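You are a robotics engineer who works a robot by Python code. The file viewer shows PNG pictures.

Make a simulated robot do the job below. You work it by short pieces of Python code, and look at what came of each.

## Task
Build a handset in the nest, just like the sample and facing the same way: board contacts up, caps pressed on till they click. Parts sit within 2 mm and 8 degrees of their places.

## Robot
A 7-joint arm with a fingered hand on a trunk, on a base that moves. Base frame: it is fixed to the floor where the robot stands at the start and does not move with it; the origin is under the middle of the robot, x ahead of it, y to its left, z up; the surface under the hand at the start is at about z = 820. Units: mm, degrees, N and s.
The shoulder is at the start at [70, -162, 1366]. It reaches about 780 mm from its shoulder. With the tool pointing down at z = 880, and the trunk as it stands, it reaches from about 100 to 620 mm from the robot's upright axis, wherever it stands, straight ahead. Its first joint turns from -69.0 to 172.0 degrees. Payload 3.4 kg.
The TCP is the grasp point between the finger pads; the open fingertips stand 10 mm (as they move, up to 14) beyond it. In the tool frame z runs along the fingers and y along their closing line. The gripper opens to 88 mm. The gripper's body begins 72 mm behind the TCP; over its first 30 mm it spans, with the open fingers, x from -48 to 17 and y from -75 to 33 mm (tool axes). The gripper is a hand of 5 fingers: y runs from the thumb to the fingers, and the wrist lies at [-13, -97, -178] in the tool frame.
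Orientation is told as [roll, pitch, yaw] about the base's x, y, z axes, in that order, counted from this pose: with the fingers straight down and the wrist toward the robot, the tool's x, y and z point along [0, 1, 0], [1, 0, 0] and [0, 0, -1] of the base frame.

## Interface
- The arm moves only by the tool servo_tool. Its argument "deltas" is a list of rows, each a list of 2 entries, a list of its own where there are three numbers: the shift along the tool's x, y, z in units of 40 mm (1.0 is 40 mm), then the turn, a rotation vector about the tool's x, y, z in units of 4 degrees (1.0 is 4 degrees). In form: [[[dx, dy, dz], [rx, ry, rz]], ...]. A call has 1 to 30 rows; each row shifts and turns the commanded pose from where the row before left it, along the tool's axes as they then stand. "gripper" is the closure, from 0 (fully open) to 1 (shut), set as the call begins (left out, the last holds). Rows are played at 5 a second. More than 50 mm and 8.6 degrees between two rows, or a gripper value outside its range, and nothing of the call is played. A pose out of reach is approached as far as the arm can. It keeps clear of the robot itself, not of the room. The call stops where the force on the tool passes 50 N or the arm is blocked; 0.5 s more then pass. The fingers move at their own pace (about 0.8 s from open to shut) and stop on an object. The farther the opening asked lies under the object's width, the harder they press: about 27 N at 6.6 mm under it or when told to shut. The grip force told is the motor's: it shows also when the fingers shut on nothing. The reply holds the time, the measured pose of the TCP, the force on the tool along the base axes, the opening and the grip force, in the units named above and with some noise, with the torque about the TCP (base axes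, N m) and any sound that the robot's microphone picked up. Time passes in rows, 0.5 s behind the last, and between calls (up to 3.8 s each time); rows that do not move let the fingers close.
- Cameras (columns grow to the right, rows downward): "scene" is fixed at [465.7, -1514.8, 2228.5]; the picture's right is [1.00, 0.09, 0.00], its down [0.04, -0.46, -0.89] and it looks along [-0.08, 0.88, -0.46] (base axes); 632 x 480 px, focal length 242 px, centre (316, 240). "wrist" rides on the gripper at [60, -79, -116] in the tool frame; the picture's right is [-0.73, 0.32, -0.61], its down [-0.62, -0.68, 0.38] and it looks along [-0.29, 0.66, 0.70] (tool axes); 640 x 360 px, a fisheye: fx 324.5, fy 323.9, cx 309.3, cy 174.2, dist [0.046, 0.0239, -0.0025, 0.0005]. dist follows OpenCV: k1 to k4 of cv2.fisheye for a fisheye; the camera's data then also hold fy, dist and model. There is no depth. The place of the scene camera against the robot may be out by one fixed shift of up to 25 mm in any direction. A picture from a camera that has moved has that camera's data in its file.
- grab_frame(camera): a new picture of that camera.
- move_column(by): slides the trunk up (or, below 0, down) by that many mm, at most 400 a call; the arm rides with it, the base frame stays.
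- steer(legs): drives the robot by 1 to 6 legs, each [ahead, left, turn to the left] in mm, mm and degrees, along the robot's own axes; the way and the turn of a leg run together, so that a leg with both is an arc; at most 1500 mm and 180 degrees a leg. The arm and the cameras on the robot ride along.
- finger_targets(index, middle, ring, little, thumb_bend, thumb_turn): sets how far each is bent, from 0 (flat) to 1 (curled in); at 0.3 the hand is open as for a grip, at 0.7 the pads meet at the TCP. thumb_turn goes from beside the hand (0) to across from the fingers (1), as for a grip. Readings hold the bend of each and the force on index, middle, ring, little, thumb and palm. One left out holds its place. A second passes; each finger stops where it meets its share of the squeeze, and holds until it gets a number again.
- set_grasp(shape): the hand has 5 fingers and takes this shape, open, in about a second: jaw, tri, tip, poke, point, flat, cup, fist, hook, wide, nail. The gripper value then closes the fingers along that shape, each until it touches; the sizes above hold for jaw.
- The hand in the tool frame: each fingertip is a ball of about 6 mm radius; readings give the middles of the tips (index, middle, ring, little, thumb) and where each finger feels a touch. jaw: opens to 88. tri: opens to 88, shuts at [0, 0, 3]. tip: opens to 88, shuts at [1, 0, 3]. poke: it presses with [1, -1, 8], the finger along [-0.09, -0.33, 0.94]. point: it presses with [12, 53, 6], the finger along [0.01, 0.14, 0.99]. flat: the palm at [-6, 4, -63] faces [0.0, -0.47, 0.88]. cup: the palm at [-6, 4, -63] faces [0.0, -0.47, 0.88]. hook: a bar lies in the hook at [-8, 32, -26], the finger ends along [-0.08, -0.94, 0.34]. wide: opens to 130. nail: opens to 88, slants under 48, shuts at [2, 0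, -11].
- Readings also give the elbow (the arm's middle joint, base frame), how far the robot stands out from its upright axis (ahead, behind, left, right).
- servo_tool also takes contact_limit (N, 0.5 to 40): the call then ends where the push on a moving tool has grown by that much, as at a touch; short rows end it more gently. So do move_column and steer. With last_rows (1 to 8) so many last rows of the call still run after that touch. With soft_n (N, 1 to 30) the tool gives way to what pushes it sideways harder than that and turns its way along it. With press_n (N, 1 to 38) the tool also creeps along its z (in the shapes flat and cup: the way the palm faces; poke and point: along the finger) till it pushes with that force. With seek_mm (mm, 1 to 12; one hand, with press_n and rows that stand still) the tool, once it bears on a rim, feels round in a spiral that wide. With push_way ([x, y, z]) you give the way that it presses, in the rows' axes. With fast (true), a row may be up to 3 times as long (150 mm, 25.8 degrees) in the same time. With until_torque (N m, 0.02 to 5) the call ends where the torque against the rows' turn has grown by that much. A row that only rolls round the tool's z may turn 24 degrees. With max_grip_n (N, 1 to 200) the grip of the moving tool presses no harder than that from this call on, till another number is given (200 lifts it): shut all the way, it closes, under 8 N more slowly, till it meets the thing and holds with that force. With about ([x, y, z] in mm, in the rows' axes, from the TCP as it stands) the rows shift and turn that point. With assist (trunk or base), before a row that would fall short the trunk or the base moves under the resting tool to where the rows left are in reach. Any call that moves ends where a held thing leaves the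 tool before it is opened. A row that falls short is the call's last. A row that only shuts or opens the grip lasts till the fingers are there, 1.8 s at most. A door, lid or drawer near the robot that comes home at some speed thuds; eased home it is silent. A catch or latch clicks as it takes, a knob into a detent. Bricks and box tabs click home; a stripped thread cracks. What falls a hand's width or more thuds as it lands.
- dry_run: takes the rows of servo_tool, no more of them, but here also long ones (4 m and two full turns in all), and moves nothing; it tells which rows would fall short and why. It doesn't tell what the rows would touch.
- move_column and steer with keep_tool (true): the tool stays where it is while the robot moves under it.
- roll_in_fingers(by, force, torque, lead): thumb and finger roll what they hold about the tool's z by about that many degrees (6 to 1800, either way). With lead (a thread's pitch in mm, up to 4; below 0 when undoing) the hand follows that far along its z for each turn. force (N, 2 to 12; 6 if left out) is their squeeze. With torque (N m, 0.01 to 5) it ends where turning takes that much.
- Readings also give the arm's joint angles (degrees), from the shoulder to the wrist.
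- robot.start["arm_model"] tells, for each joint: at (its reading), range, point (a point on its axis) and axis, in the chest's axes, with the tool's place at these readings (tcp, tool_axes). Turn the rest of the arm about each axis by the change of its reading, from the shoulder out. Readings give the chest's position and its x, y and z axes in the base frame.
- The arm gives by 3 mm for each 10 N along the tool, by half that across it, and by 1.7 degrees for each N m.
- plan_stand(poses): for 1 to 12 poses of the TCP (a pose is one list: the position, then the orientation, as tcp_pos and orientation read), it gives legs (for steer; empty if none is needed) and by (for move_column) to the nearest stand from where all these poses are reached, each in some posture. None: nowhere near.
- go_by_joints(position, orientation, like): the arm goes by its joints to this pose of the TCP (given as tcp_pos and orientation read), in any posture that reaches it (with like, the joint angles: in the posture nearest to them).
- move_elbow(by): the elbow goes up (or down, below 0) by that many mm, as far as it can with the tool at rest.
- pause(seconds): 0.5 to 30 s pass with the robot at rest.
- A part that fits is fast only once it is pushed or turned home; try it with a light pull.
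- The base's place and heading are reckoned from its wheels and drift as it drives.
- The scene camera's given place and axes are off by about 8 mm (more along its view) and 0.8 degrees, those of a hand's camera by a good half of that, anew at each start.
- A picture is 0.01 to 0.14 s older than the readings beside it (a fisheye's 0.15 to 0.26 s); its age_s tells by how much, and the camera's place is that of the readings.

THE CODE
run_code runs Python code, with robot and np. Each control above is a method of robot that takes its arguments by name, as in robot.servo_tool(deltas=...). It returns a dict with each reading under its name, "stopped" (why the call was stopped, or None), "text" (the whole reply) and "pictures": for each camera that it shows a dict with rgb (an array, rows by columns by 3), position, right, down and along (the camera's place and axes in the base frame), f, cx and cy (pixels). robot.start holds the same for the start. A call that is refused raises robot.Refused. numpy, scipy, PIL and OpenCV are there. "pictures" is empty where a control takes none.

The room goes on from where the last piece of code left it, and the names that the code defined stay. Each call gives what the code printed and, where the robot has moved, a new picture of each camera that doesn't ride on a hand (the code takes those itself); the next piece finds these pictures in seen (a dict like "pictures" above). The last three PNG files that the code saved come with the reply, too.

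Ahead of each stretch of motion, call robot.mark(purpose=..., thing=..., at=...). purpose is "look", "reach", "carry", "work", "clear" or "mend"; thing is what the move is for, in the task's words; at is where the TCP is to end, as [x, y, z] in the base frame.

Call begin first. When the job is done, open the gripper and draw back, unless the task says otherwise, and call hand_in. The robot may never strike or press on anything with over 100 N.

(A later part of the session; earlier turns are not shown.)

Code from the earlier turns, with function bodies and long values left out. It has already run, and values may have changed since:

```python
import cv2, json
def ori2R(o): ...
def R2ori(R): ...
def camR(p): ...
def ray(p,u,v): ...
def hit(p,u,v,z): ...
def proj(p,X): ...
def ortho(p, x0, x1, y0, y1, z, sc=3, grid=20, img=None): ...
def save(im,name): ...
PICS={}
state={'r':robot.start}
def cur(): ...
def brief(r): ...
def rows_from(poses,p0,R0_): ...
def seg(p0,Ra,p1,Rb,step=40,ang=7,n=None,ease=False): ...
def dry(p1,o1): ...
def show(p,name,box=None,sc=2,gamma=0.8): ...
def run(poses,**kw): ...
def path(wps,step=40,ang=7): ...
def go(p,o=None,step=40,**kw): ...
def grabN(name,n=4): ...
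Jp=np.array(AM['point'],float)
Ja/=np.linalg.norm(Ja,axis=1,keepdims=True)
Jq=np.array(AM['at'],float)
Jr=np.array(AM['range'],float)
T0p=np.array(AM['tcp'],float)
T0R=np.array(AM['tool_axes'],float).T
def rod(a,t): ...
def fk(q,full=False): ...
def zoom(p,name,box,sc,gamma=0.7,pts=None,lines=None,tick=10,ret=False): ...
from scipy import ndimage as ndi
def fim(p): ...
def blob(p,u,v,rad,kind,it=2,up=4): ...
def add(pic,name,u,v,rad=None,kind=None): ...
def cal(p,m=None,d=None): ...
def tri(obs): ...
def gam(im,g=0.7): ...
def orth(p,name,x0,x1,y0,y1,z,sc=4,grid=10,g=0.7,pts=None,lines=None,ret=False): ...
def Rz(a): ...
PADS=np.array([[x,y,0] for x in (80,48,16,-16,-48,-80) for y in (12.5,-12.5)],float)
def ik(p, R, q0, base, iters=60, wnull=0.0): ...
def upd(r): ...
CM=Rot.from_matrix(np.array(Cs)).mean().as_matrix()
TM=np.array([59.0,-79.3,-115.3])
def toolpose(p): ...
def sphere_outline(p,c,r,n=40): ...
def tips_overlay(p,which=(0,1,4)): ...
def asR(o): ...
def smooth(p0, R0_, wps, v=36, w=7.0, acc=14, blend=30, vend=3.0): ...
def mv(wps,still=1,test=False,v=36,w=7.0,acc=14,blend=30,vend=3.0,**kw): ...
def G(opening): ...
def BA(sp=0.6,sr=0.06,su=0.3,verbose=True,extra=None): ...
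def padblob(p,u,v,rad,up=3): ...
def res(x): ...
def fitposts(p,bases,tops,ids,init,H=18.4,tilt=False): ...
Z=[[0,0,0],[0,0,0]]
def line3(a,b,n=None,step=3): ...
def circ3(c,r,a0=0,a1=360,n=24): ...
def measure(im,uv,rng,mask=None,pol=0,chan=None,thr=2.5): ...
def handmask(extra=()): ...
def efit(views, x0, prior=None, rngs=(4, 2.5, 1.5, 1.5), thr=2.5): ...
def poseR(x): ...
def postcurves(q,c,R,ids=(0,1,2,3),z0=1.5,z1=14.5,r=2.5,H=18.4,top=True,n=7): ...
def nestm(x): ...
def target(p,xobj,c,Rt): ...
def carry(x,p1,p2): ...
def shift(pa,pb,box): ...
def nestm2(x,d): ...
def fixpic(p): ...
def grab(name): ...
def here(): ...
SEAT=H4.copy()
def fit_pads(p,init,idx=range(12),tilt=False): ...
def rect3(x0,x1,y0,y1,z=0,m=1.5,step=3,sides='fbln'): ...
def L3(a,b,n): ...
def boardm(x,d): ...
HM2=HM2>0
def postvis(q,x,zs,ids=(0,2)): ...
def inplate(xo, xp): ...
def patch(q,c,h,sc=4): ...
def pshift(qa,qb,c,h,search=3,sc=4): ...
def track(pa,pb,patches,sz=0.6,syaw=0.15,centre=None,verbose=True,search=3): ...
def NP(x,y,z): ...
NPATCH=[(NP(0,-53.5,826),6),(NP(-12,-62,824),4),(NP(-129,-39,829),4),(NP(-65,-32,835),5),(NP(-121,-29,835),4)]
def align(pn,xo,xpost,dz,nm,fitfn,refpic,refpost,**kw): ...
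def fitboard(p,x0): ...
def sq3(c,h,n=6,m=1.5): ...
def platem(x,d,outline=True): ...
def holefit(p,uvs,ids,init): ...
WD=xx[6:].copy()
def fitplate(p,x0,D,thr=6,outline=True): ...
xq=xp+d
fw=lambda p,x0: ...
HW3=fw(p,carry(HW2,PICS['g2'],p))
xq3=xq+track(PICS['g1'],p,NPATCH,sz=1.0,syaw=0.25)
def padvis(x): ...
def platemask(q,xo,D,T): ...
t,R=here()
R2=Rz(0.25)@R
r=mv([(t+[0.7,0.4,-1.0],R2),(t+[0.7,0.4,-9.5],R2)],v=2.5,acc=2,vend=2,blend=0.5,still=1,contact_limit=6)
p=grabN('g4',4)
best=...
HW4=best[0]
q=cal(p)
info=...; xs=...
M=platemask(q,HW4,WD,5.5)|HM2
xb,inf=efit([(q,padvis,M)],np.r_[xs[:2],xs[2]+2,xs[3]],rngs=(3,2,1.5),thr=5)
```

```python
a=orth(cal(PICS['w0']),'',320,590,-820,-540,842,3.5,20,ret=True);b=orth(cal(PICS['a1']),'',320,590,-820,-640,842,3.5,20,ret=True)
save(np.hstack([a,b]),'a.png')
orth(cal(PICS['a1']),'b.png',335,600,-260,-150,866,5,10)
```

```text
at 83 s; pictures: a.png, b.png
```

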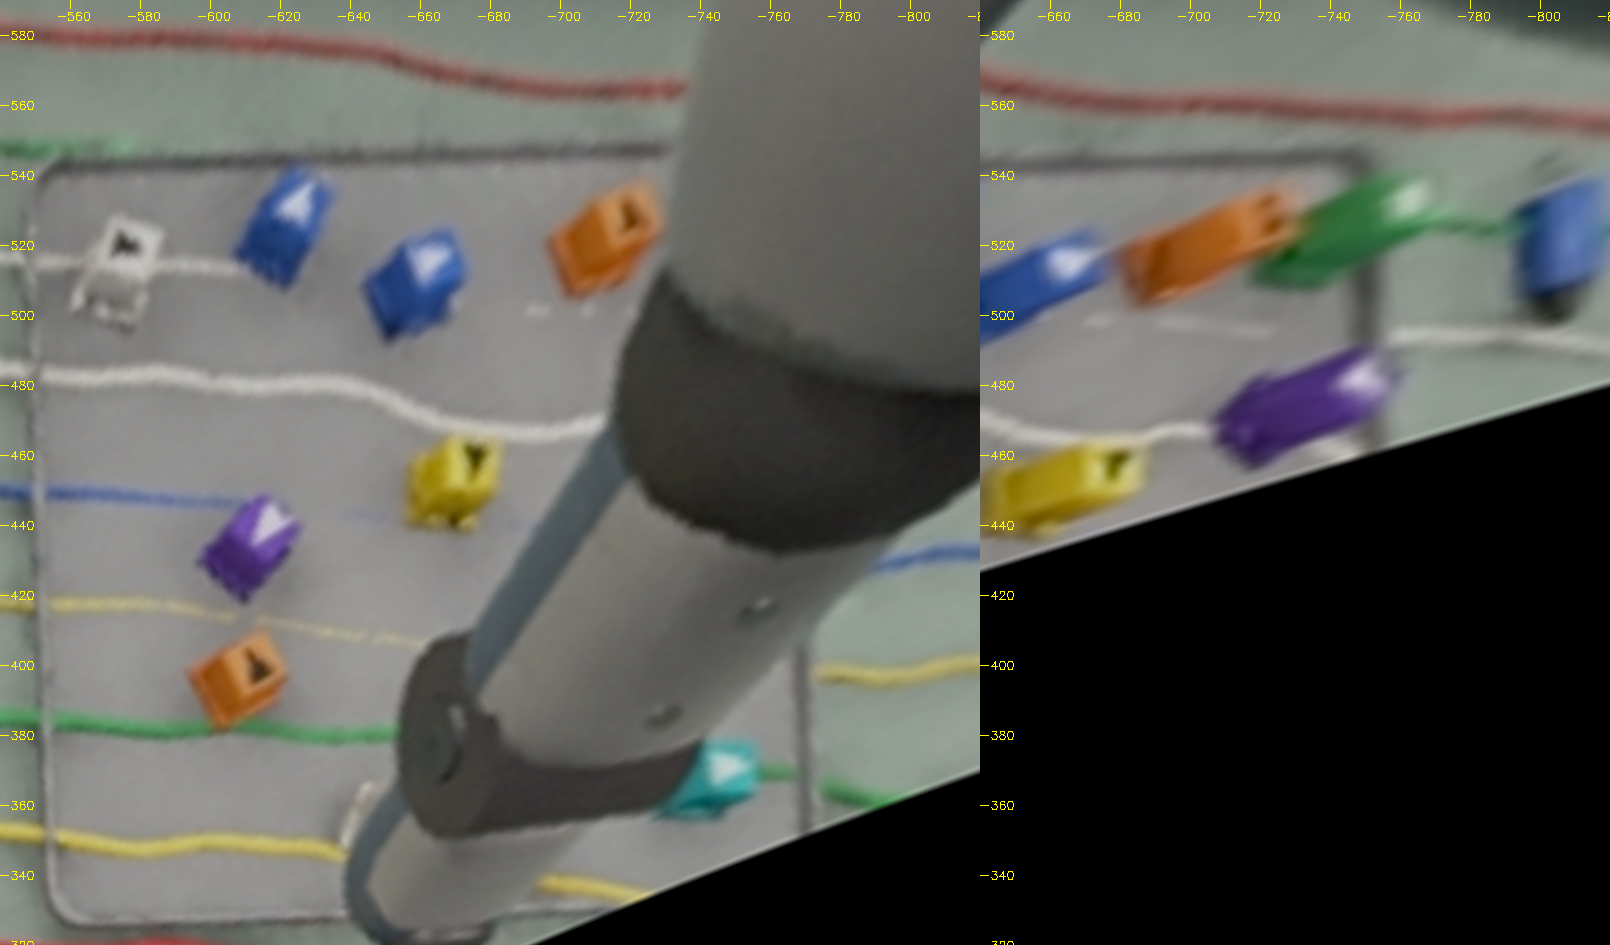

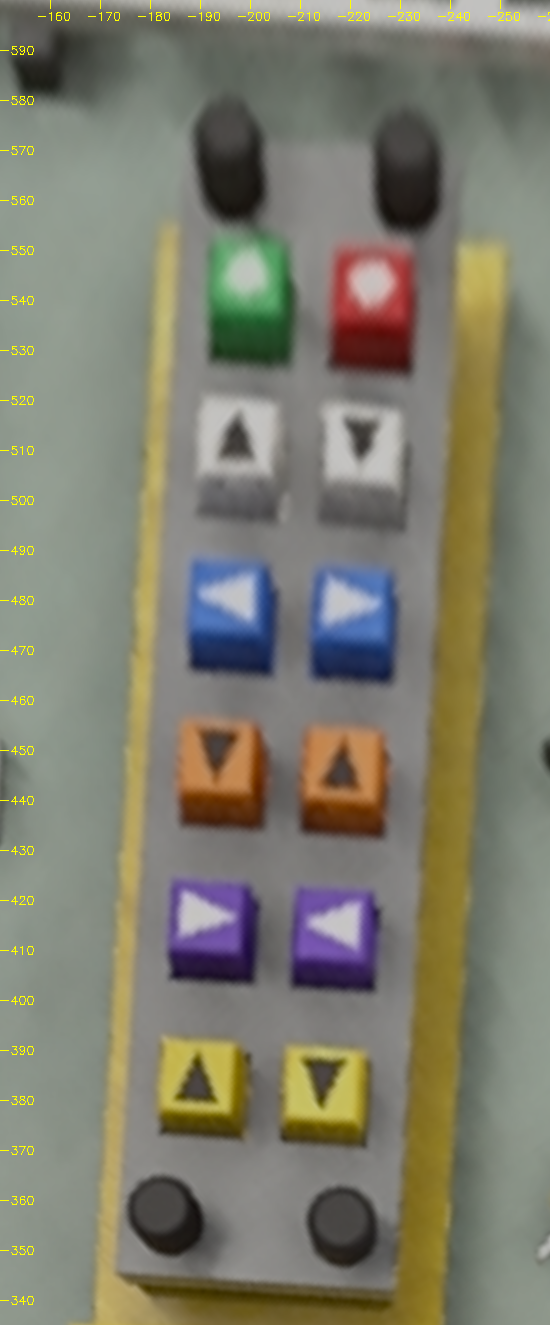

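```python
import time
# fast IK by elbow swivel sampling: use numeric continuation with joint-limit avoidance
def fk_fast(q): return fk(q,True)
def ikstep(q,pt,Rt,n=6,wn=0.05):
    mid=Jr.mean(1);half=(Jr[:,1]-Jr[:,0])/2
    for it in range(n):
        pp,RR,pts,axs=fk(q,True)
        E=Rt@RR.T; w=0.5*np.array([E[2,1]-E[1,2],E[0,2]-E[2,0],E[1,0]-E[0,1]])
        e=np.r_[pt-pp,200*w]
        J=np.r_[np.cross(axs,pp-pts).T,200*axs.T]
        Jp_=J.T@np.linalg.inv(J@J.T+25*np.eye(6))
        dq=Jp_@e
        if it<n-2:
            z=(q-mid)/half; dq+=(np.eye(7)-Jp_@J)@(-wn*3*z**5)
        dq*=min(1,0.3/np.abs(dq).max())
        q=np.clip(q+np.degrees(dq),Jr[:,0]+2,Jr[:,1]-2)
    return q,np.linalg.norm(e)
def yawrange(P,base,q0,y0):
    B=Rz(base[2]); pt=B.T@(np.array(P,float)-[base[0],base[1],base[3]])
    q,e,mg,el=ik(P,ori2R([0,0,y0]),q0,base,wnull=0.2)
    if e>1: return None
    out=[]
    for sgn in (-1,1):
        qq=q.copy();y=y0
        while abs(y-y0)<200:
            q2,e=ikstep(qq,pt,B.T@ori2R([0,0,y+sgn*10]))
            if e>3: break
            qq=q2;y+=sgn*10
        out.append(y)
    return tuple(out)
qs=np.array([60,90,-100,90,50,-35,60.])
t0=time.time()
for base in [(-15,-300,45,1190),(-15,-300,45,1280),(-18,-380,45,1250),(-20,-450,45,1250),(-12,-250,20,1250),(-12,-200,0,1250),(-20,-400,65,1250),(-20,-450,65,1320)]:
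    print(base,[yawrange(P,base,qs,0) for P in [(555,-75,865),(395,-65,865),(520,-580,840),(525,-760,840),(360,-650,840),(440,-680,840)]],round(time.time()-t0))
```

```text
(-15, -300, 45, 1190) [(-10, 130), (0, 180), (-100, 110), (-130, 0), (-120, 0), (-180, 90)] 0
(-15, -300, 45, 1280) [(-20, 120), (0, 100), (-140, 0), (-10, 0), None, None] 1
(-18, -380, 45, 1250) [(-20, 110), (0, 170), (-80, 30), None, None, (-10, 90)] 1
(-20, -450, 45, 1250) [(0, 80), (0, 150), (-50, 40), (-140, 10), (-40, 80), (-80, 30)] 1
(-12, -250, 20, 1250) [(-20, 110), (0, 90), (-60, 80), (-110, 0), (-120, 20), None] 2
(-12, -200, 0, 1250) [(-30, 80), (0, 80), (-60, 50), None, (-70, 80), (-80, 50)] 2
(-20, -400, 65, 1250) [(-20, 120), (0, 180), (-60, 110), (0, 30), None, None] 2
(-20, -450, 65, 1320) [(-20, 90), (0, 100), None, None, None, None] 3
at 83 s; pictures: none, as the robot has not moved
```

```python
Sh=Jp[1];Wr=Jp[5];WT=T0R.T@(Wr-T0p)
def rodv(a,t):
    K=np.array([[0,-a[2],a[1]],[a[2],0,-a[0]],[-a[1],a[0],0]])
    return np.eye(3)+np.sin(t)[:,None,None]*K+(1-np.cos(t))[:,None,None]*(K@K)
def ang1(a,u,v):
    up=u-np.outer(u@a,a) if u.ndim>1 else (u-a*(u@a))[None]; vp=v-np.outer(v@a,a) if v.ndim>1 else (v-a*(v@a))[None]
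    return np.arctan2(np.cross(up,vp)@a,(up*vp).sum(1))
def dec3(R,a1,a2,a3):
    v=R@a3;u=a3;c=a1@a2;out=[]
    al=(c*(a2@u)-v@a1)/(c*c-1);be=(c*(v@a1)-a2@u)/(c*c-1);cr=np.cross(a1,a2)
    g2=(1-al**2-be**2-2*al*be*c)/(cr@cr);g=np.sqrt(np.maximum(g2,0))
    for s in (1,-1):
        z=np.outer(al,a1)+np.outer(be,a2)+np.outer(s*g,cr)
        t2=ang1(a2,u,z);t1=ang1(a1,z,v)
        R3=np.transpose(rodv(a1,t1)@rodv(a2,t2),(0,2,1))@R
        b=np.cross(a3,[0.3,0.5,0.8]);t3=ang1(a3,b,R3@b)
        out.append(np.degrees(np.stack([t1,t2,t3],1)))
    return out
q4s=np.linspace(Jr[3,0],Jr[3,1],300);W4=(rodv(Ja[3],np.radians(q4s-Jq[3]))@(Wr-Jp[3]))+Jp[3]-Sh;D4=np.linalg.norm(W4,axis=1);k0=D4.argmax()
SW=np.radians(np.arange(-180,180,3.))
def wrap(q): return (q+180)%360-180
def ikall(P,R,base):
    B=Rz(base[2]); pt=B.T@(np.array(P,float)-[base[0],base[1],base[3]]); Rt=B.T@R
    W=pt+Rt@WT-Sh; d=np.linalg.norm(W)
    if d>D4[k0]-2 or d<D4[-1]: return None
    q4=np.interp(-d,-D4[k0:],q4s[k0:]);R4=rod(Ja[3],np.radians(q4-Jq[3]));w=R4@(Wr-Jp[3])+Jp[3]-Sh
    e=Jp[3]-Sh
    def fr(a,b):
        a=a/np.linalg.norm(a);b=b-a*(a@b);b/=np.linalg.norm(b);return np.array([a,b,np.cross(a,b)]).T
    Rs=rodv(W/d,SW)@(fr(W,np.array([0,0,-1.]))@fr(w,e).T)
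    Rw=np.transpose(Rs@R4,(0,2,1))@Rt@T0R.T
    best=np.full(len(SW),-999.);bq=np.zeros((len(SW),7))
    for a in dec3(Rs,Ja[0],Ja[1],Ja[2]):
        for b in dec3(Rw,Ja[4],Ja[5],Ja[6]):
            q=wrap(np.c_[a+Jq[:3],np.full(len(SW),q4),b+Jq[4:]])
            m=np.minimum(q-Jr[:,0],Jr[:,1]-q).min(1)
            m=np.where((q[:,4]>-60)|True,m,-999)
            k=m>best;best[k]=m[k];bq[k]=q[k]
    el=(Rs@e+Sh)@B.T+[base[0],base[1],base[3]]
    best=np.where(el[:,2]>1000,best,-999)
    return best,bq,el
def yr(P,base,mm=8):
    ys=np.arange(-180,181,10);ok=[]
    for y in ys:
        o=ikall(P,ori2R([0,0,y]),base); ok.append(o is not None and o[0].max()>mm)
    ok=np.array(ok);lab,n=ndi.label(ok)
    return [(int(ys[lab==i][0]),int(ys[lab==i][-1])) for i in range(1,n+1)]
o=ikall([475.8,-70.4,854.1],ori2R([0.5,-0.8,87.1]),(2,-2,44.9,1185));k=np.abs(o[1]-state['r']['joint angles']).sum(1).argmin();print(o[1][k].round(0),np.degrees(SW[k]),state['r']['joint angles'])
t0=time.time()
for base in [(-15,-300,45,1190),(-15,-300,45,1280),(-18,-380,45,1200),(-18,-380,45,1280),(-20,-450,45,1250),(-12,-250,20,1250),(-15,-300,20,1250),(-12,-200,0,1250),(-20,-400,65,1250),(-20,-450,65,1320)]:
    print(base,[yr(P,base) for P in [(555,-75,865),(395,-65,865),(520,-580,840),(525,-760,840),(360,-650,840),(440,-680,840)]],round(time.time()-t0))
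```

```text
[  74.  105. -112.  111.  126.  -29.  -70.] -119.99999999999999 [75.7, 105.0, -113.3, 111.6, 122.6, -28.8, -67.2]
(-15, -300, 45, 1190) [[(-30, 130)], [(-180, -170), (20, 180)], [(-160, 100)], [(-130, 20)], [(-180, 180)], [(-180, 80), (180, 180)]] 1
(-15, -300, 45, 1280) [[(-60, 120)], [(-180, -160), (10, 180)], [(-150, 90)], [(-110, 0)], [(-180, 160), (180, 180)], [(-170, 70)]] 2
(-18, -380, 45, 1200) [[(-30, 110)], [(-10, 170)], [(-160, 120)], [(-140, 60)], [(-180, 180)], [(-180, 180)]] 3
(-18, -380, 45, 1280) [[(-30, 100)], [(-10, 170)], [(-150, 120)], [(-130, 40)], [(-180, 180)], [(-180, 180)]] 3
(-20, -450, 45, 1250) [[(0, 80)], [(-10, 140)], [(-160, 150)], [(-150, 80)], [(-180, 180)], [(-180, 180)]] 4
(-12, -250, 20, 1250) [[(-40, 100)], [(-180, -180), (-20, 180)], [(-140, 80)], [(-100, 0)], [(-180, 130), (170, 180)], [(-160, 70)]] 5
(-15, -300, 20, 1250) [[(-30, 90)], [(-10, 160)], [(-140, 100)], [(-120, 20)], [(-180, 180)], [(-170, 90)]] 6
(-12, -200, 0, 1250) [[(-20, 80)], [(0, 160)], [(-120, 50)], [(-60, -40)], [(-180, 90), (180, 180)], [(-140, 50)]] 7
(-20, -400, 65, 1250) [[(-60, 120)], [(-180, -170), (0, 180)], [(-170, 110)], [(-130, 30)], [(-180, 50), (100, 130), (150, 180)], [(-180, 60), (160, 180)]] 8
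(-20, -450, 65, 1320) [[(-10, 80)], [(-30, 160)], [(-170, 120)], [(-130, 30)], [(-180, 180)], [(-180, 180)]] 9
at 83 s; pictures: none, as the robot has not moved
```

```python
SL=[(555,-63),(554,-88),(396,-54),(395,-79)]
MK=[(520,-576),(516,-663),(531,-719),(533,-762),(482,-750),(459,-676),(441,-617),(400,-613),(395,-690),(360,-650),(352,-685)]
def marg(P,y,base):
    o=ikall(P,ori2R([0,0,y]),base); return -99 if o is None else o[0].max()
res_=[]
for by in (-200,-250,-300,-350):
  for hd in (10,25,40,55):
    for cz in (1200,1280,1350):
        base=(0.05*by,by,hd,cz)
        m1=min(marg((x,y,z),-3,base) for x,y in SL for z in (862,900))
        m2=min(marg((x,y,z),87,base) for x,y in SL for z in (862,900))
        if m1<5: continue
        cov=[np.mean([marg((x,y,840),yy,base)>8 for yy in range(-150,91,30)]) for x,y in MK]
        res_.append((round(float(np.mean(cov)),2),round(float(min(cov)),2),round(m1),round(m2),base))
for r_ in sorted(res_,reverse=True)[:20]: print(r_)
```

```text
(0.94, 0.67, 11, 28, (-17.5, -350, 25, 1200))
(0.94, 0.67, 9, 36, (-17.5, -350, 40, 1200))
(0.91, 0.67, 10, 38, (-15.0, -300, 25, 1200))
(0.89, 0.56, 9, 38, (-17.5, -350, 40, 1280))
(0.89, 0.56, 7, 28, (-15.0, -300, 40, 1200))
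(0.86, 0.44, 5, 36, (-17.5, -350, 55, 1280))
(0.85, 0.44, 10, 26, (-15.0, -300, 25, 1280))
(0.85, 0.44, 8, 30, (-12.5, -250, 25, 1200))
(0.84, 0.44, 9, 26, (-12.5, -250, 10, 1200))
(0.84, 0.44, 6, 37, (-15.0, -300, 40, 1280))
(0.8, 0.44, 10, -99, (-17.5, -350, 40, 1350))
(0.78, 0.33, 7, 40, (-12.5, -250, 25, 1280))
(0.77, 0.33, 8, 33, (-17.5, -350, 55, 1350))
(0.76, 0.33, 5, 24, (-10.0, -200, 25, 1200))
(0.75, 0.33, 10, 34, (-10.0, -200, 10, 1200))
(0.75, 0.22, 9, -99, (-12.5, -250, 10, 1280))
(0.74, 0.22, 8, 27, (-15.0, -300, 40, 1350))
(0.63, 0.0, 8, -99, (-12.5, -250, 25, 1350))
(0.62, 0.0, 8, 28, (-10.0, -200, 10, 1280))
(0.61, 0.0, 6, 41, (-15.0, -300, 55, 1350))
at 83 s; pictures: none, as the robot has not moved
```

```python
def virtual(t,yaw):
    R=ori2R([0,0,yaw]);C=R@CM
    p=dict(PICS['g4']);p['position']=np.array(t,float)+R@TM;p['right'],p['down'],p['along']=C.T;p['tcp']=np.array(t,float);return cal(p)
MKA=np.array([(x,y,835) for x,y in MK+[(531,-625),(422,-748),(368,-749)]],float)
base=(-16,-325,28,1186);out=[]
HMd=cv2.dilate(HM2.astype(np.uint8),np.ones((21,21),np.uint8))>0
for x in range(300,521,30):
  for y in range(-780,-540,30):
    for z in (930,960,990):
      for yaw in range(-90,61,15):
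        q=virtual((x,y,z),yaw);uv=proj(q,MKA)
        ok=(uv[:,0]>14)&(uv[:,0]<470)&(uv[:,1]>14)&(uv[:,1]<346)
        ok&=~HMd[np.clip(uv[:,1],0,359).astype(int),np.clip(uv[:,0],0,639).astype(int)]
        if ok.all(): out.append((round(np.linalg.norm(MKA-q['position'],axis=1).max()),x,y,z,yaw))
for o in sorted(out)[:12]:
    P=np.array(o[1:4],float); P0_=Rz(44.9-28)@(P-[base[0],base[1],0])+[1.7,1.5,0]
    print(o,round(marg(P,o[4],base)),'before drive',P0_.round(0),o[4]+17)
```

```text
(301, 390, -750, 930, -15) 28 before drive [ 514. -287.  930.] 2
(304, 420, -750, 960, -15) 29 before drive [ 542. -278.  960.] 2
(309, 450, -750, 930, 30) 30 before drive [ 571. -270.  930.] 47
(310, 360, -750, 930, -30) 22 before drive [ 485. -296.  930.] -13
(313, 390, -750, 960, -30) 24 before drive [ 514. -287.  960.] -13
(316, 420, -750, 960, 0) 25 before drive [ 542. -278.  960.] 17
(321, 360, -720, 930, -30) 16 before drive [ 476. -267.  930.] -13
(322, 390, -750, 960, -15) 26 before drive [ 514. -287.  960.] 2
(323, 360, -690, 930, -45) 8 before drive [ 468. -238.  930.] -28
(325, 390, -630, 960, -90) 10 before drive [ 479. -172.  960.] -73
(326, 450, -780, 930, 30) 33 before drive [ 580. -298.  930.] 47
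(328, 420, -750, 990, -15) 28 before drive [ 542. -278.  990.] 2
at 83 s; pictures: none, as the robot has not moved
```

```python
robot.mark(purpose='clear',thing='white key frame',at=[476,-71,905])
r=upd(robot.servo_tool(deltas=[Z,Z],gripper=G(70)))
p=grabN('g5',4);q=cal(p)
HW5=fw(p,HW4); xs,info=efit([(q,lambda x:postcurves(q,x[:3],poseR(np.r_[x,0.27,-0.07]),r=2.86,H=19.25,z0=11.5,z1=15,n=4),None)],xs,rngs=(4,3,2,1.5));print(HW5.round(2),xs.round(2),HW5[2]-xs[2])
show(p,'b.png')
t,R=here()
robot.mark(purpose='reach',thing='red key',at=[390,-750,935])
r=mv([([t[0],t[1],915],87),([514,-287,935],2)],v=40,w=7.5,blend=30,still=0)
r=upd(robot.set_grasp(shape='tip')); print(r['fingertips'])
D=Rz(-44.9)@[-17.7,-326.5,0]
r=upd(robot.steer(legs=[[float(D[0]),float(D[1]),0],[0,0,-17]])); print(r['text'])
r=upd(robot.pause(seconds=0.5))
p=grabN('h1',8); show(p,'a.png')
```

```text
t 84.1 stop None tcp [475.6, -70.8, 853.6] ori [0.6, -0.7, 87.1] F [-0.8, 0.3, -0.5] T [-0.02, 0.02, -0.01] open 70.5 gf 0.2
mad 0.11 279
[475.76 -71.   853.44 176.56  -0.     0.05] [475.82 -71.41 845.49 176.53] 7.947383731477885
t 87.7 stop None tcp [513.4, -288.7, 934.9] ori [-0.2, 0.0, 2.1] F [0.9, 0.7, -0.1] T [0.02, 0.0, -0.02] open 70.5 gf 0.0
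  cam-tcp [ 513.4 -288.7  934.9] [-0.19  0.02  2.1 ] q [70.2, 134.4, -103.2, 116.0, 60.9, -27.8, 45.1]
t 88.6 stop None tcp [513.4, -288.5, 934.8] ori [-0.4, 0.0, 2.2] F [0.5, 0.9, 0.6] T [0.01, -0.02, 0.01] open 81.7 gf 0.0
[[-0.4, 48.5, 2.4], [-6.6, -2.9, -37.5], [-20.7, -6.1, -46.9], [-31.2, -7.2, -51.4], [0.3, -49.5, 0.1]]
t 92.0 stop None tcp [386.9, -755.8, 934.4] ori [-0.4, 0.0, -14.7] F [0.5, -0.1, -0.3] T [0.02, -0.04, 0.0] open 83.7 gf 0.0
time: 92.0
tcp_pos: [386.9, -755.8, 934.4]
orientation: [-0.4, 0.0, -14.7]
force: [0.5, -0.1, -0.3]
ft_torque: [0.02, -0.04, 0.0]
opening: 83.7
gripper_force: 0.0
shape: tip
bend: [0.31, 0.93, 0.95, 0.96, 0.32, 0.97]
finger forces: [0.0, 0.1, 0.0, 0.0, 0.0, 0.0]
fingertips: [[-0.4, 48.5, 2.4], [-7.4, -3.9, -38.1], [-20.7, -6.1, -46.9], [-31.2, -7.2, -51.4], [0.8, -50.2, 0.9]]
joint angles: [70.1, 134.3, -103.2, 115.9, 61.0, -27.8, 45.0]
elbow: [63.6, -742.1, 1247.1]
trunk travel left (down, up): [-672.0, 268.0]
robot x, y, heading: [-22.1, -331.9, 27.9]
stands out: [261.0, 261.0, 261.0, 618.0]
chest position: [-21.9, -334.1, 1186.4]
chest axes: [[0.8831, 0.4691, 0.0006], [-0.4691, 0.8831, 0.0025], [0.0006, -0.0025, 1.0]]
t 92.5 stop None tcp [386.5, -755.9, 934.5] ori [-0.4, 0.0, -14.7] F [-0.8, 0.3, 0.4] T [-0.02, 0.01, 0.04] open 83.7 gf 0.0
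at 92 s; pictures: scene, b.png, a.png
```

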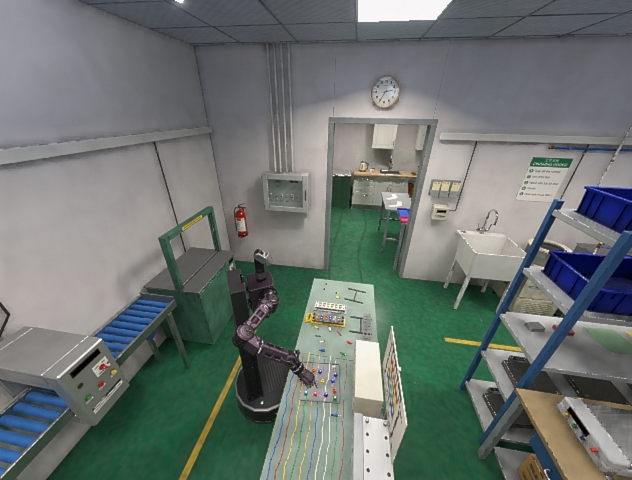

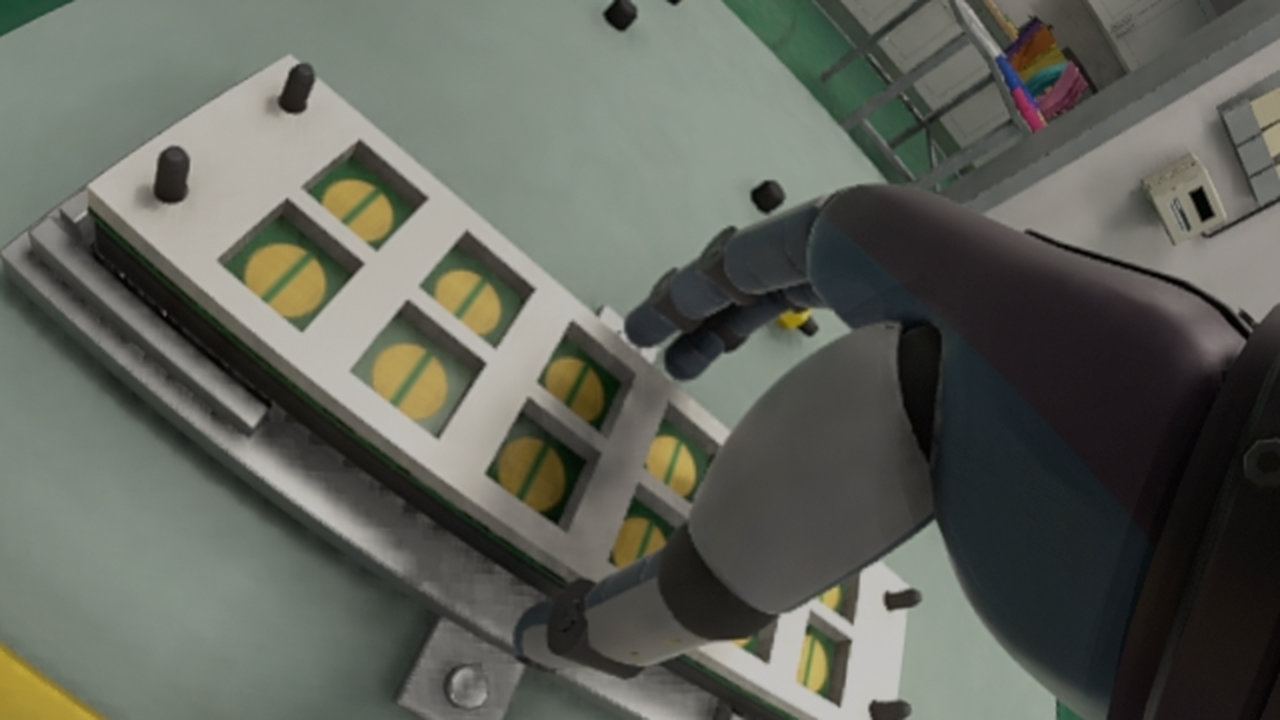

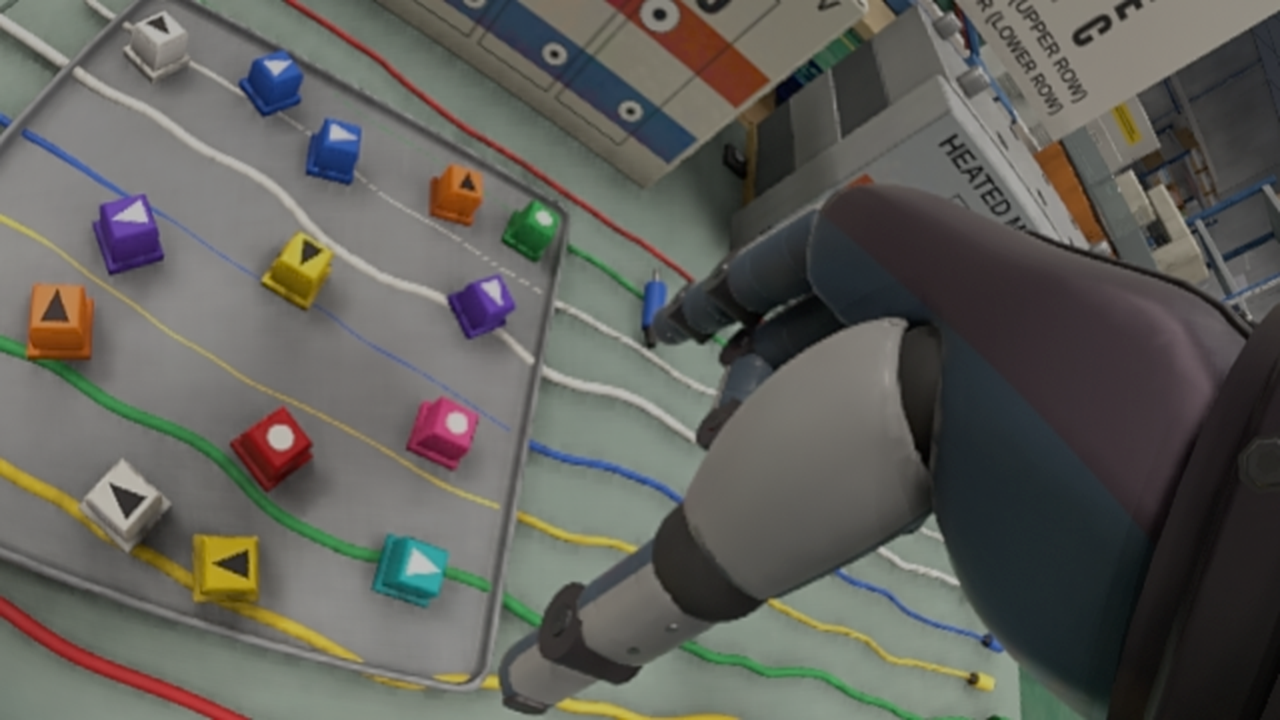

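```python
p=PICS['h1']
zoom(p,'a.png',(30,195,165,315),9.5)
orth(cal(p),'b.png',320,570,-800,-540,842,5,10)
```

```text
at 92 s; pictures: a.png, b.png
```

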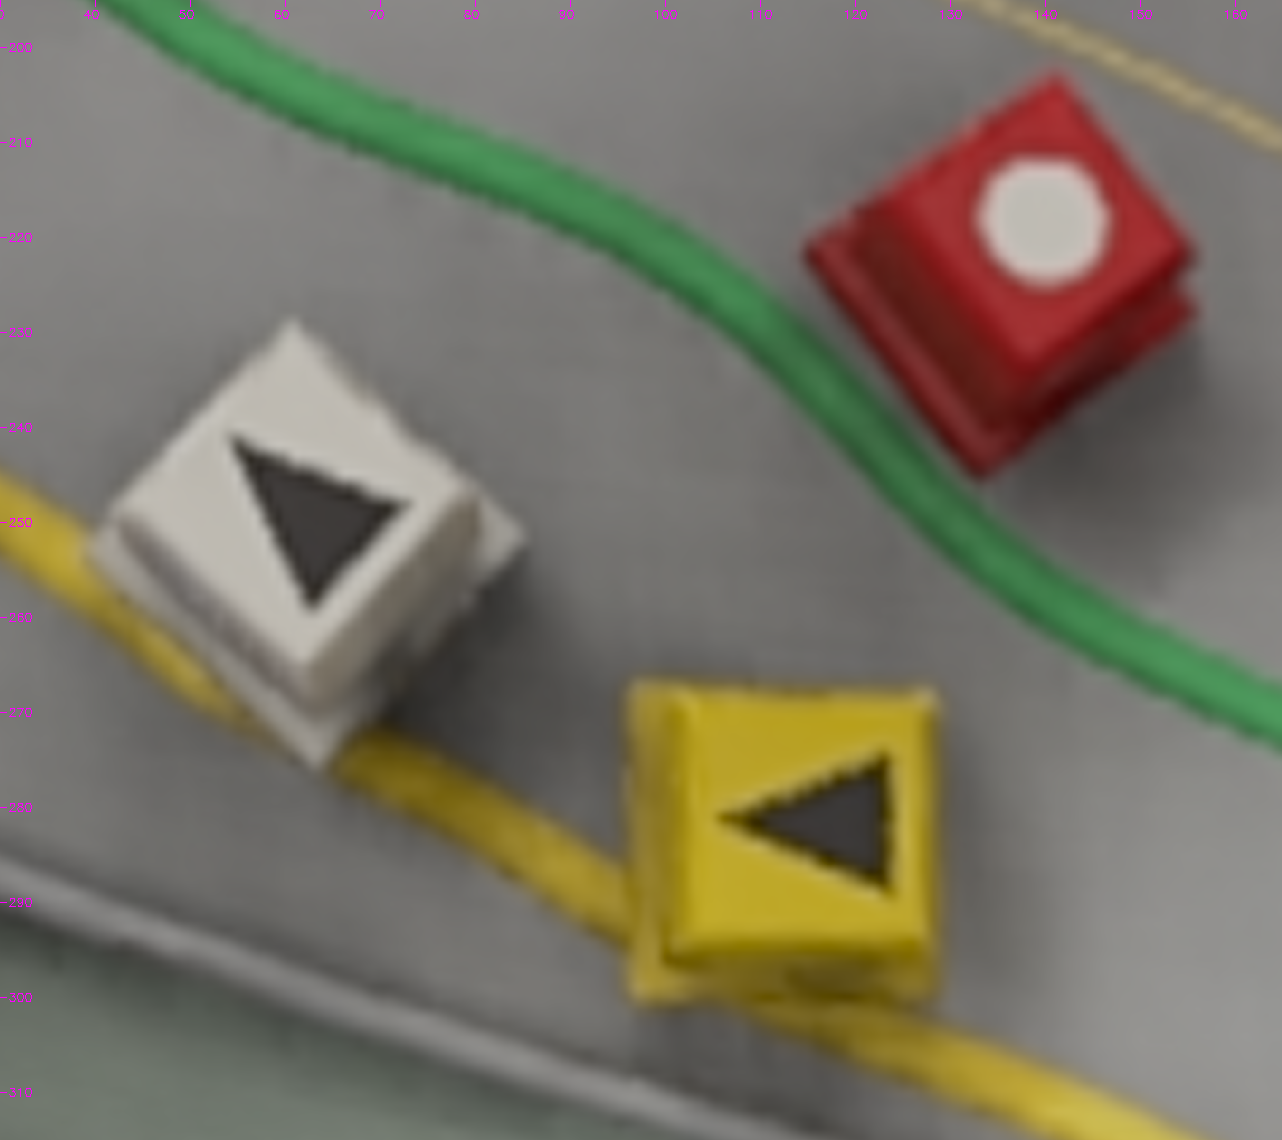

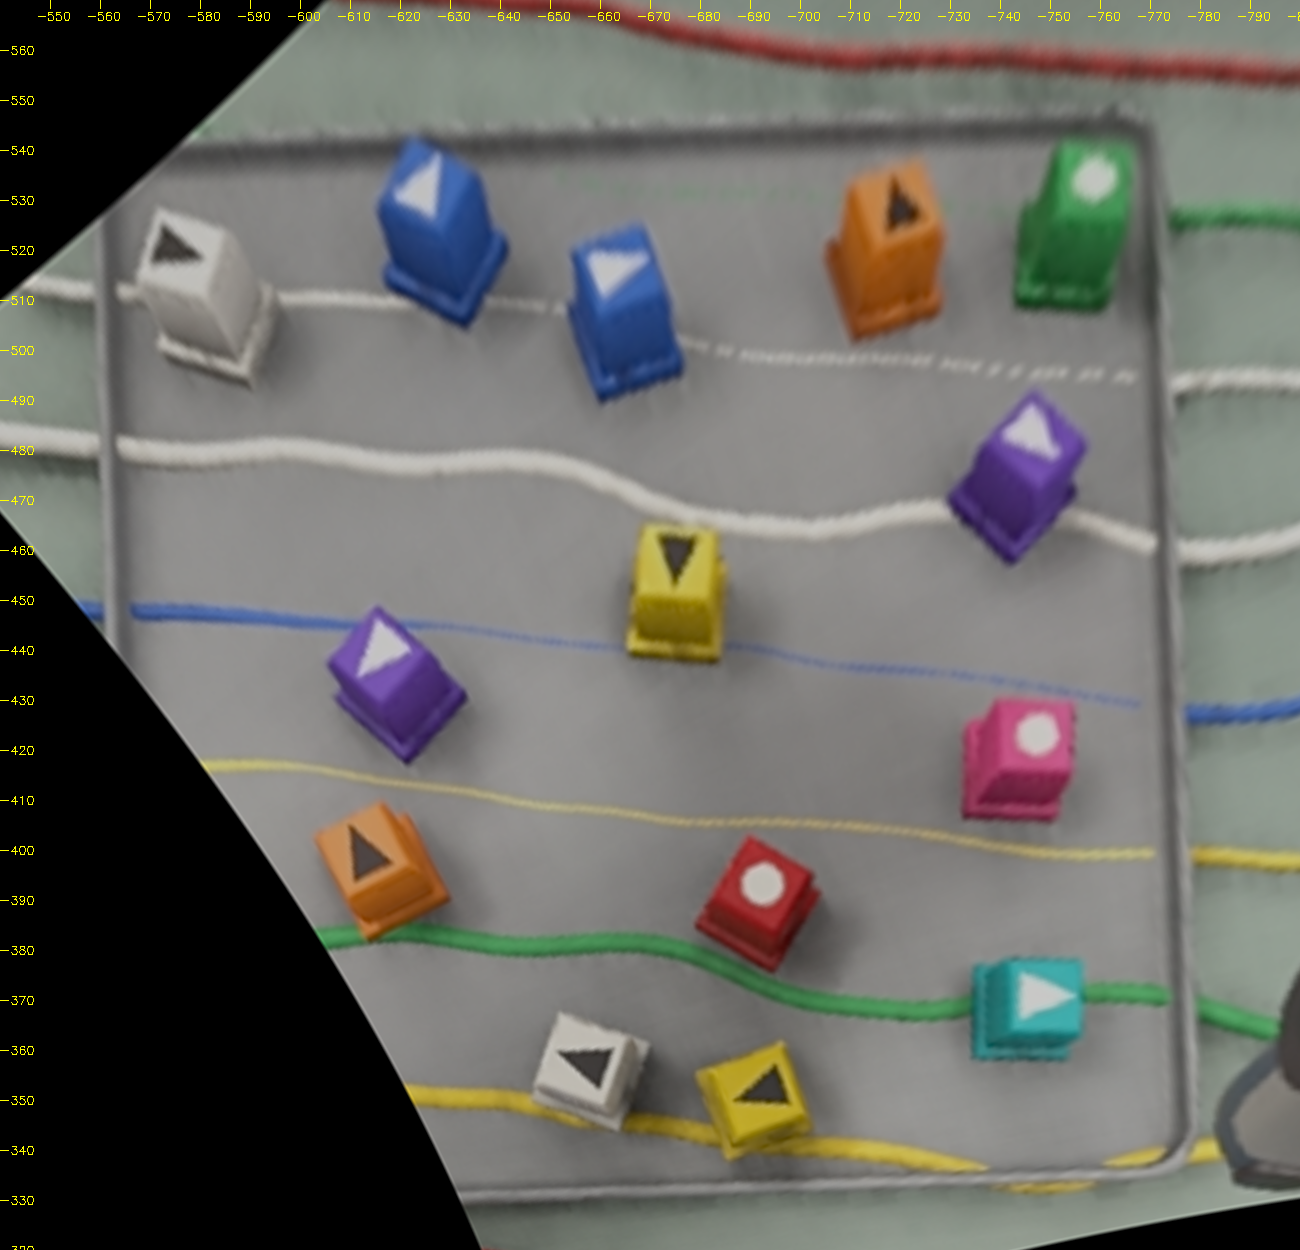

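```python
def occluded(Pl,cam,boxes):
    # Pl: N x 3 local points; cam local; boxes list of (lo,hi)
    d=cam-Pl;occ=np.zeros(len(Pl),bool)
    for lo,hi in boxes:
        with np.errstate(divide='ignore',invalid='ignore'):
            t0=(lo-Pl)/d;t1=(hi-Pl)/d
        a=np.minimum(t0,t1).max(1);b=np.maximum(t0,t1).min(1)
        occ|=(a<b)&(b>0)&(a<1)&(b-np.maximum(a,0)>1e-4)
    return occ
GL={'dark':(5.5,3.7,4.2),'white':(6,4.5,5),'dot':4.2}
def keylocal(cl,D,glyph,g=None):
    a,f,H,F=D; cs=[]
    rr=0.25
    sides=[np.array(v,float) for v in ((1,0,0),(0,1,0),(-1,0,0),(0,-1,0))]
    vis=[cl@s>a for s in sides]; visf=[cl@s>f for s in sides]
    ez=np.array([0,0,1.])
    for i,s in enumerate(sides):
        t=np.cross(ez,s)
        cs.append(('top%d'%vis[i],L3(s*(a-rr)-t*(a-2)-ez*rr,s*(a-rr)+t*(a-2)-ez*rr,7)))
        j=(i+1)%4
        if vis[i]!=vis[j]: cs.append(('vert',L3((s+t)*(a-rr)-ez*2,(s+t)*(a-rr)-ez*(H-F-1),7)))
        if visf[i]: cs.append(('fbot',L3(s*f-t*(f-1.5)-ez*H,s*f+t*(f-1.5)-ez*H,9)))
        else: cs.append(('ftop',L3(s*f-t*(f-1)-ez*(H-F),s*f+t*(f-1)-ez*(H-F),12)))
    g=GL[glyph] if g is None else g
    if glyph=='dot': cs.append(('gl',circ3((0,0,0),g if np.ndim(g)==0 else g[0],n=16)))
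    else:
        A=np.array([g[0],0,0]);B=np.array([-g[1],g[2],0]);C=np.array([-g[1],-g[2],0])
        for u,v in ((A,B),(B,C),(C,A)): cs.append(('gl',L3(u+(v-u)*0.2,u+(v-u)*0.85,6)))
    return cs
def keymodel(q,x0,D0,glyph,kinds=None,g0=None):
    cl=poseR(x0).T@(q['position']-x0[:3]); a,f,H,F=D0
    base=keylocal(cl,D0,glyph,g0); keep=[]
    for nm,k in base:
        ok=np.ones(len(k),bool)
        if nm in('ftop','fbot'): ok=~occluded(k,cl,[(np.array([-a-0.8,-a-0.8,-H+F+0.1]),np.array([a+0.8,a+0.8,0.5]))])
        if kinds and nm not in kinds: ok[:]=False
        keep.append(ok)
    def fn(x,D=D0,g=g0):
        R=poseR(x);out=[]
        for (nm,k),ok in zip(keylocal(cl,D,glyph,g) if (D is not D0 or g is not g0) else base,keep):
            if ok.sum()>=2: out.append(k[ok]@R.T+x[:3])
        return out
    return fn
KEYS={'w1':(521,-574,-105,'dark'),'b1':(532,-624.5,-22,'white'),'b2':(516,-663.5,-72,'white'),'o1':(529.5,-720,12,'dark'),'g':(534,-759,-2,'dot'),'p2':(483,-747,-135,'white'),
      'y1':(458,-675.5,178,'dark'),'p1':(439.5,-615.5,135,'white'),'o2':(399.5,-612.5,24,'dark'),'r':(393,-692.3,-32,'dot'),'w2':(357,-656.5,73,'dark'),'y2':(352,-690.5,112,'dark'),'teal':(371,-748.5,-90,'white'),'pink':(423,-747,-2,'dot')}
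q=cal(PICS['h1']);KD0=(8,9.7,20,2)
L=[]
for n,(x,y,a,gl) in KEYS.items():
    x0=np.array([x,y,842,a]); L+=[proj(q,k) for k in keymodel(q,x0,KD0,gl)(x0)]
zoom(PICS['h1'],'a.png',(0,0,300,320),4,lines=L)
```

```text
at 92 s; pictures: a.png
```

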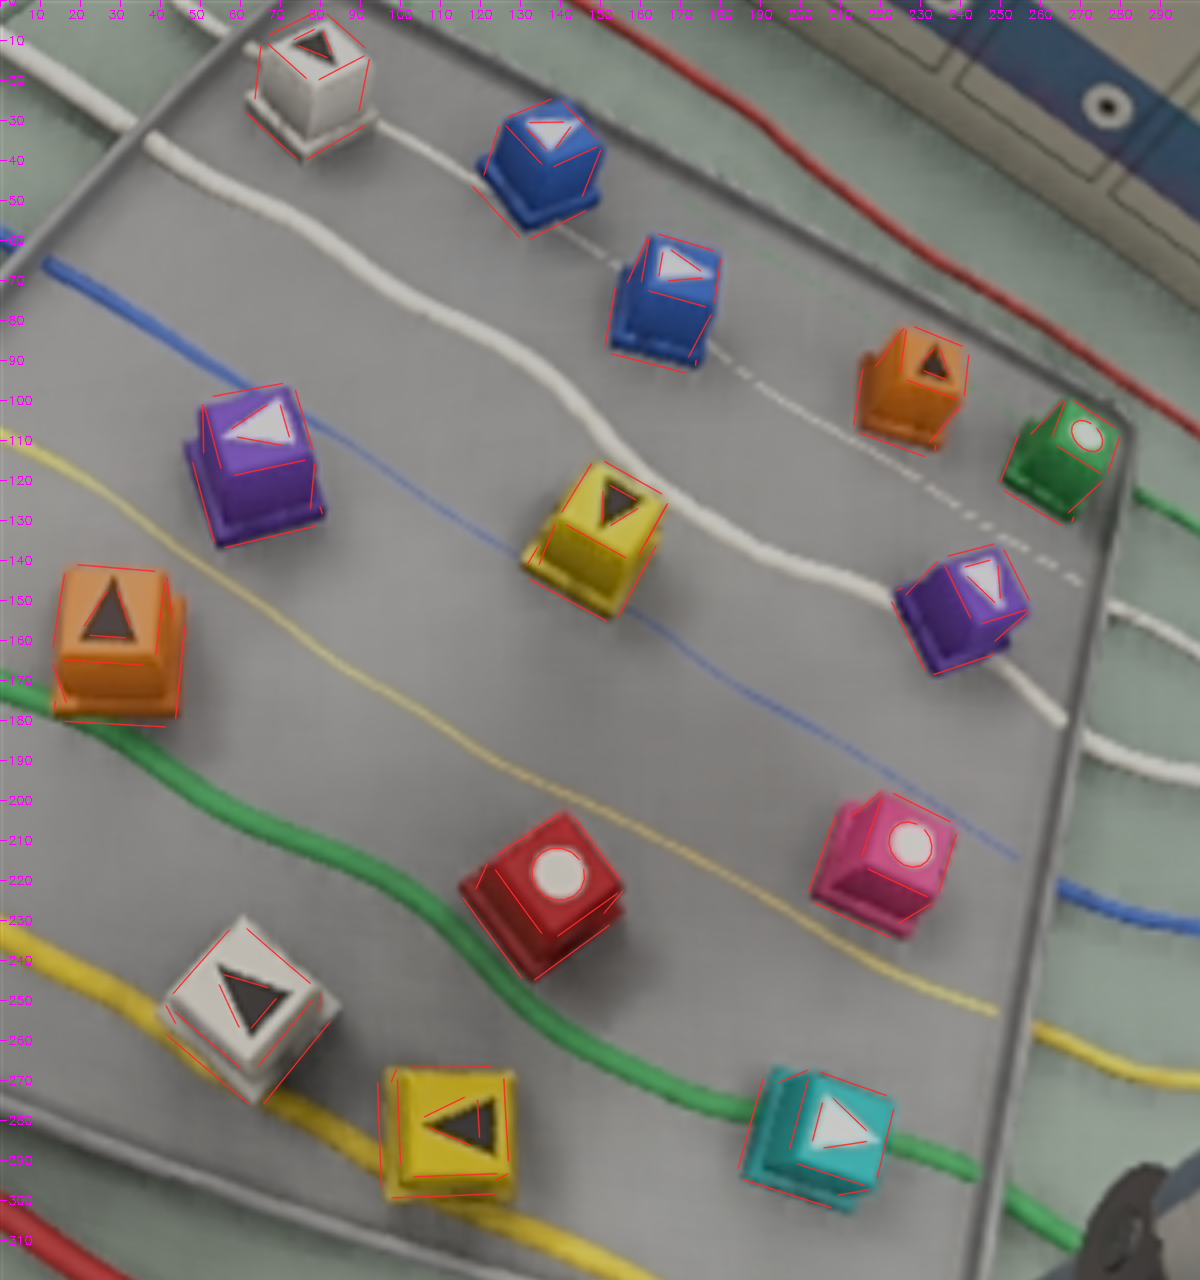

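```python
names=list(KEYS)
X0=np.array([KEYS[n][:3] for n in names],float)
def allkeys(x,fns):
    D=tuple(x[:4]);gd={'dark':tuple(x[4:7]),'white':tuple(x[7:10]),'dot':x[10]};zt=822+x[2]
    out=[]
    for i,n in enumerate(names):
        k=x[11+3*i:14+3*i]; out+=fns[i](np.array([k[0],k[1],zt,k[2]]),D,gd[KEYS[n][3]])
    return out
x=np.r_[8,9.5,20,2,5.5,3.9,4.2,6,4.5,5,4.2,X0.ravel()]
for rep in range(2):
    fns=[keymodel(q,np.array([x[11+3*i],x[12+3*i],822+x[2],x[13+3*i]]),tuple(x[:4]),KEYS[n][3],kinds=('top0','vert','fbot','ftop','gl')) for i,n in enumerate(names)]
    x,inf=efit([(q,lambda x:allkeys(x,fns),None)],x,rngs=(2.5,1.5) if rep==0 else (1.5,1.5),thr=5)
print(x[:11].round(2),inf['mad'],inf['n'])
KP={n:np.array([x[11+3*i],x[12+3*i],822+x[2],x[13+3*i]]) for i,n in enumerate(names)}
for n in names: print(n,KP[n].round(1))
KD=tuple(x[:4]);GL={'dark':tuple(x[4:7]),'white':tuple(x[7:10]),'dot':x[10]}
zoom(PICS['h1'],'a.png',(0,80,180,320),5.5,lines=inf['lines'][0])
```

```text
[ 8.13 10.02 18.57  3.89  5.68  5.18  4.38  6.83  5.56  4.93  4.08] 0.17129354040350314 891
w1 [ 520.8 -575.4  840.6 -107.9]
b1 [ 534.8 -624.7  840.6  -27.7]
b2 [ 517.9 -663.7  840.6  -70. ]
o1 [ 531.  -719.8  840.6   18.2]
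g [ 535.6 -759.2  840.6   -3.8]
p2 [ 483.4 -747.8  840.6 -133.4]
y1 [ 458.7 -675.   840.6  175.7]
p1 [ 439.8 -614.9  840.6  138.7]
o2 [ 400.7 -611.9  840.6   25.9]
r [ 393.5 -692.5  840.6  -30.9]
w2 [ 358.1 -656.2  840.6   71.6]
y2 [ 351.7 -691.8  840.6  109.2]
teal [ 371.1 -749.5  840.6  -91.3]
pink [ 423.7 -747.7  840.6   -1.6]
at 92 s; pictures: a.png
```

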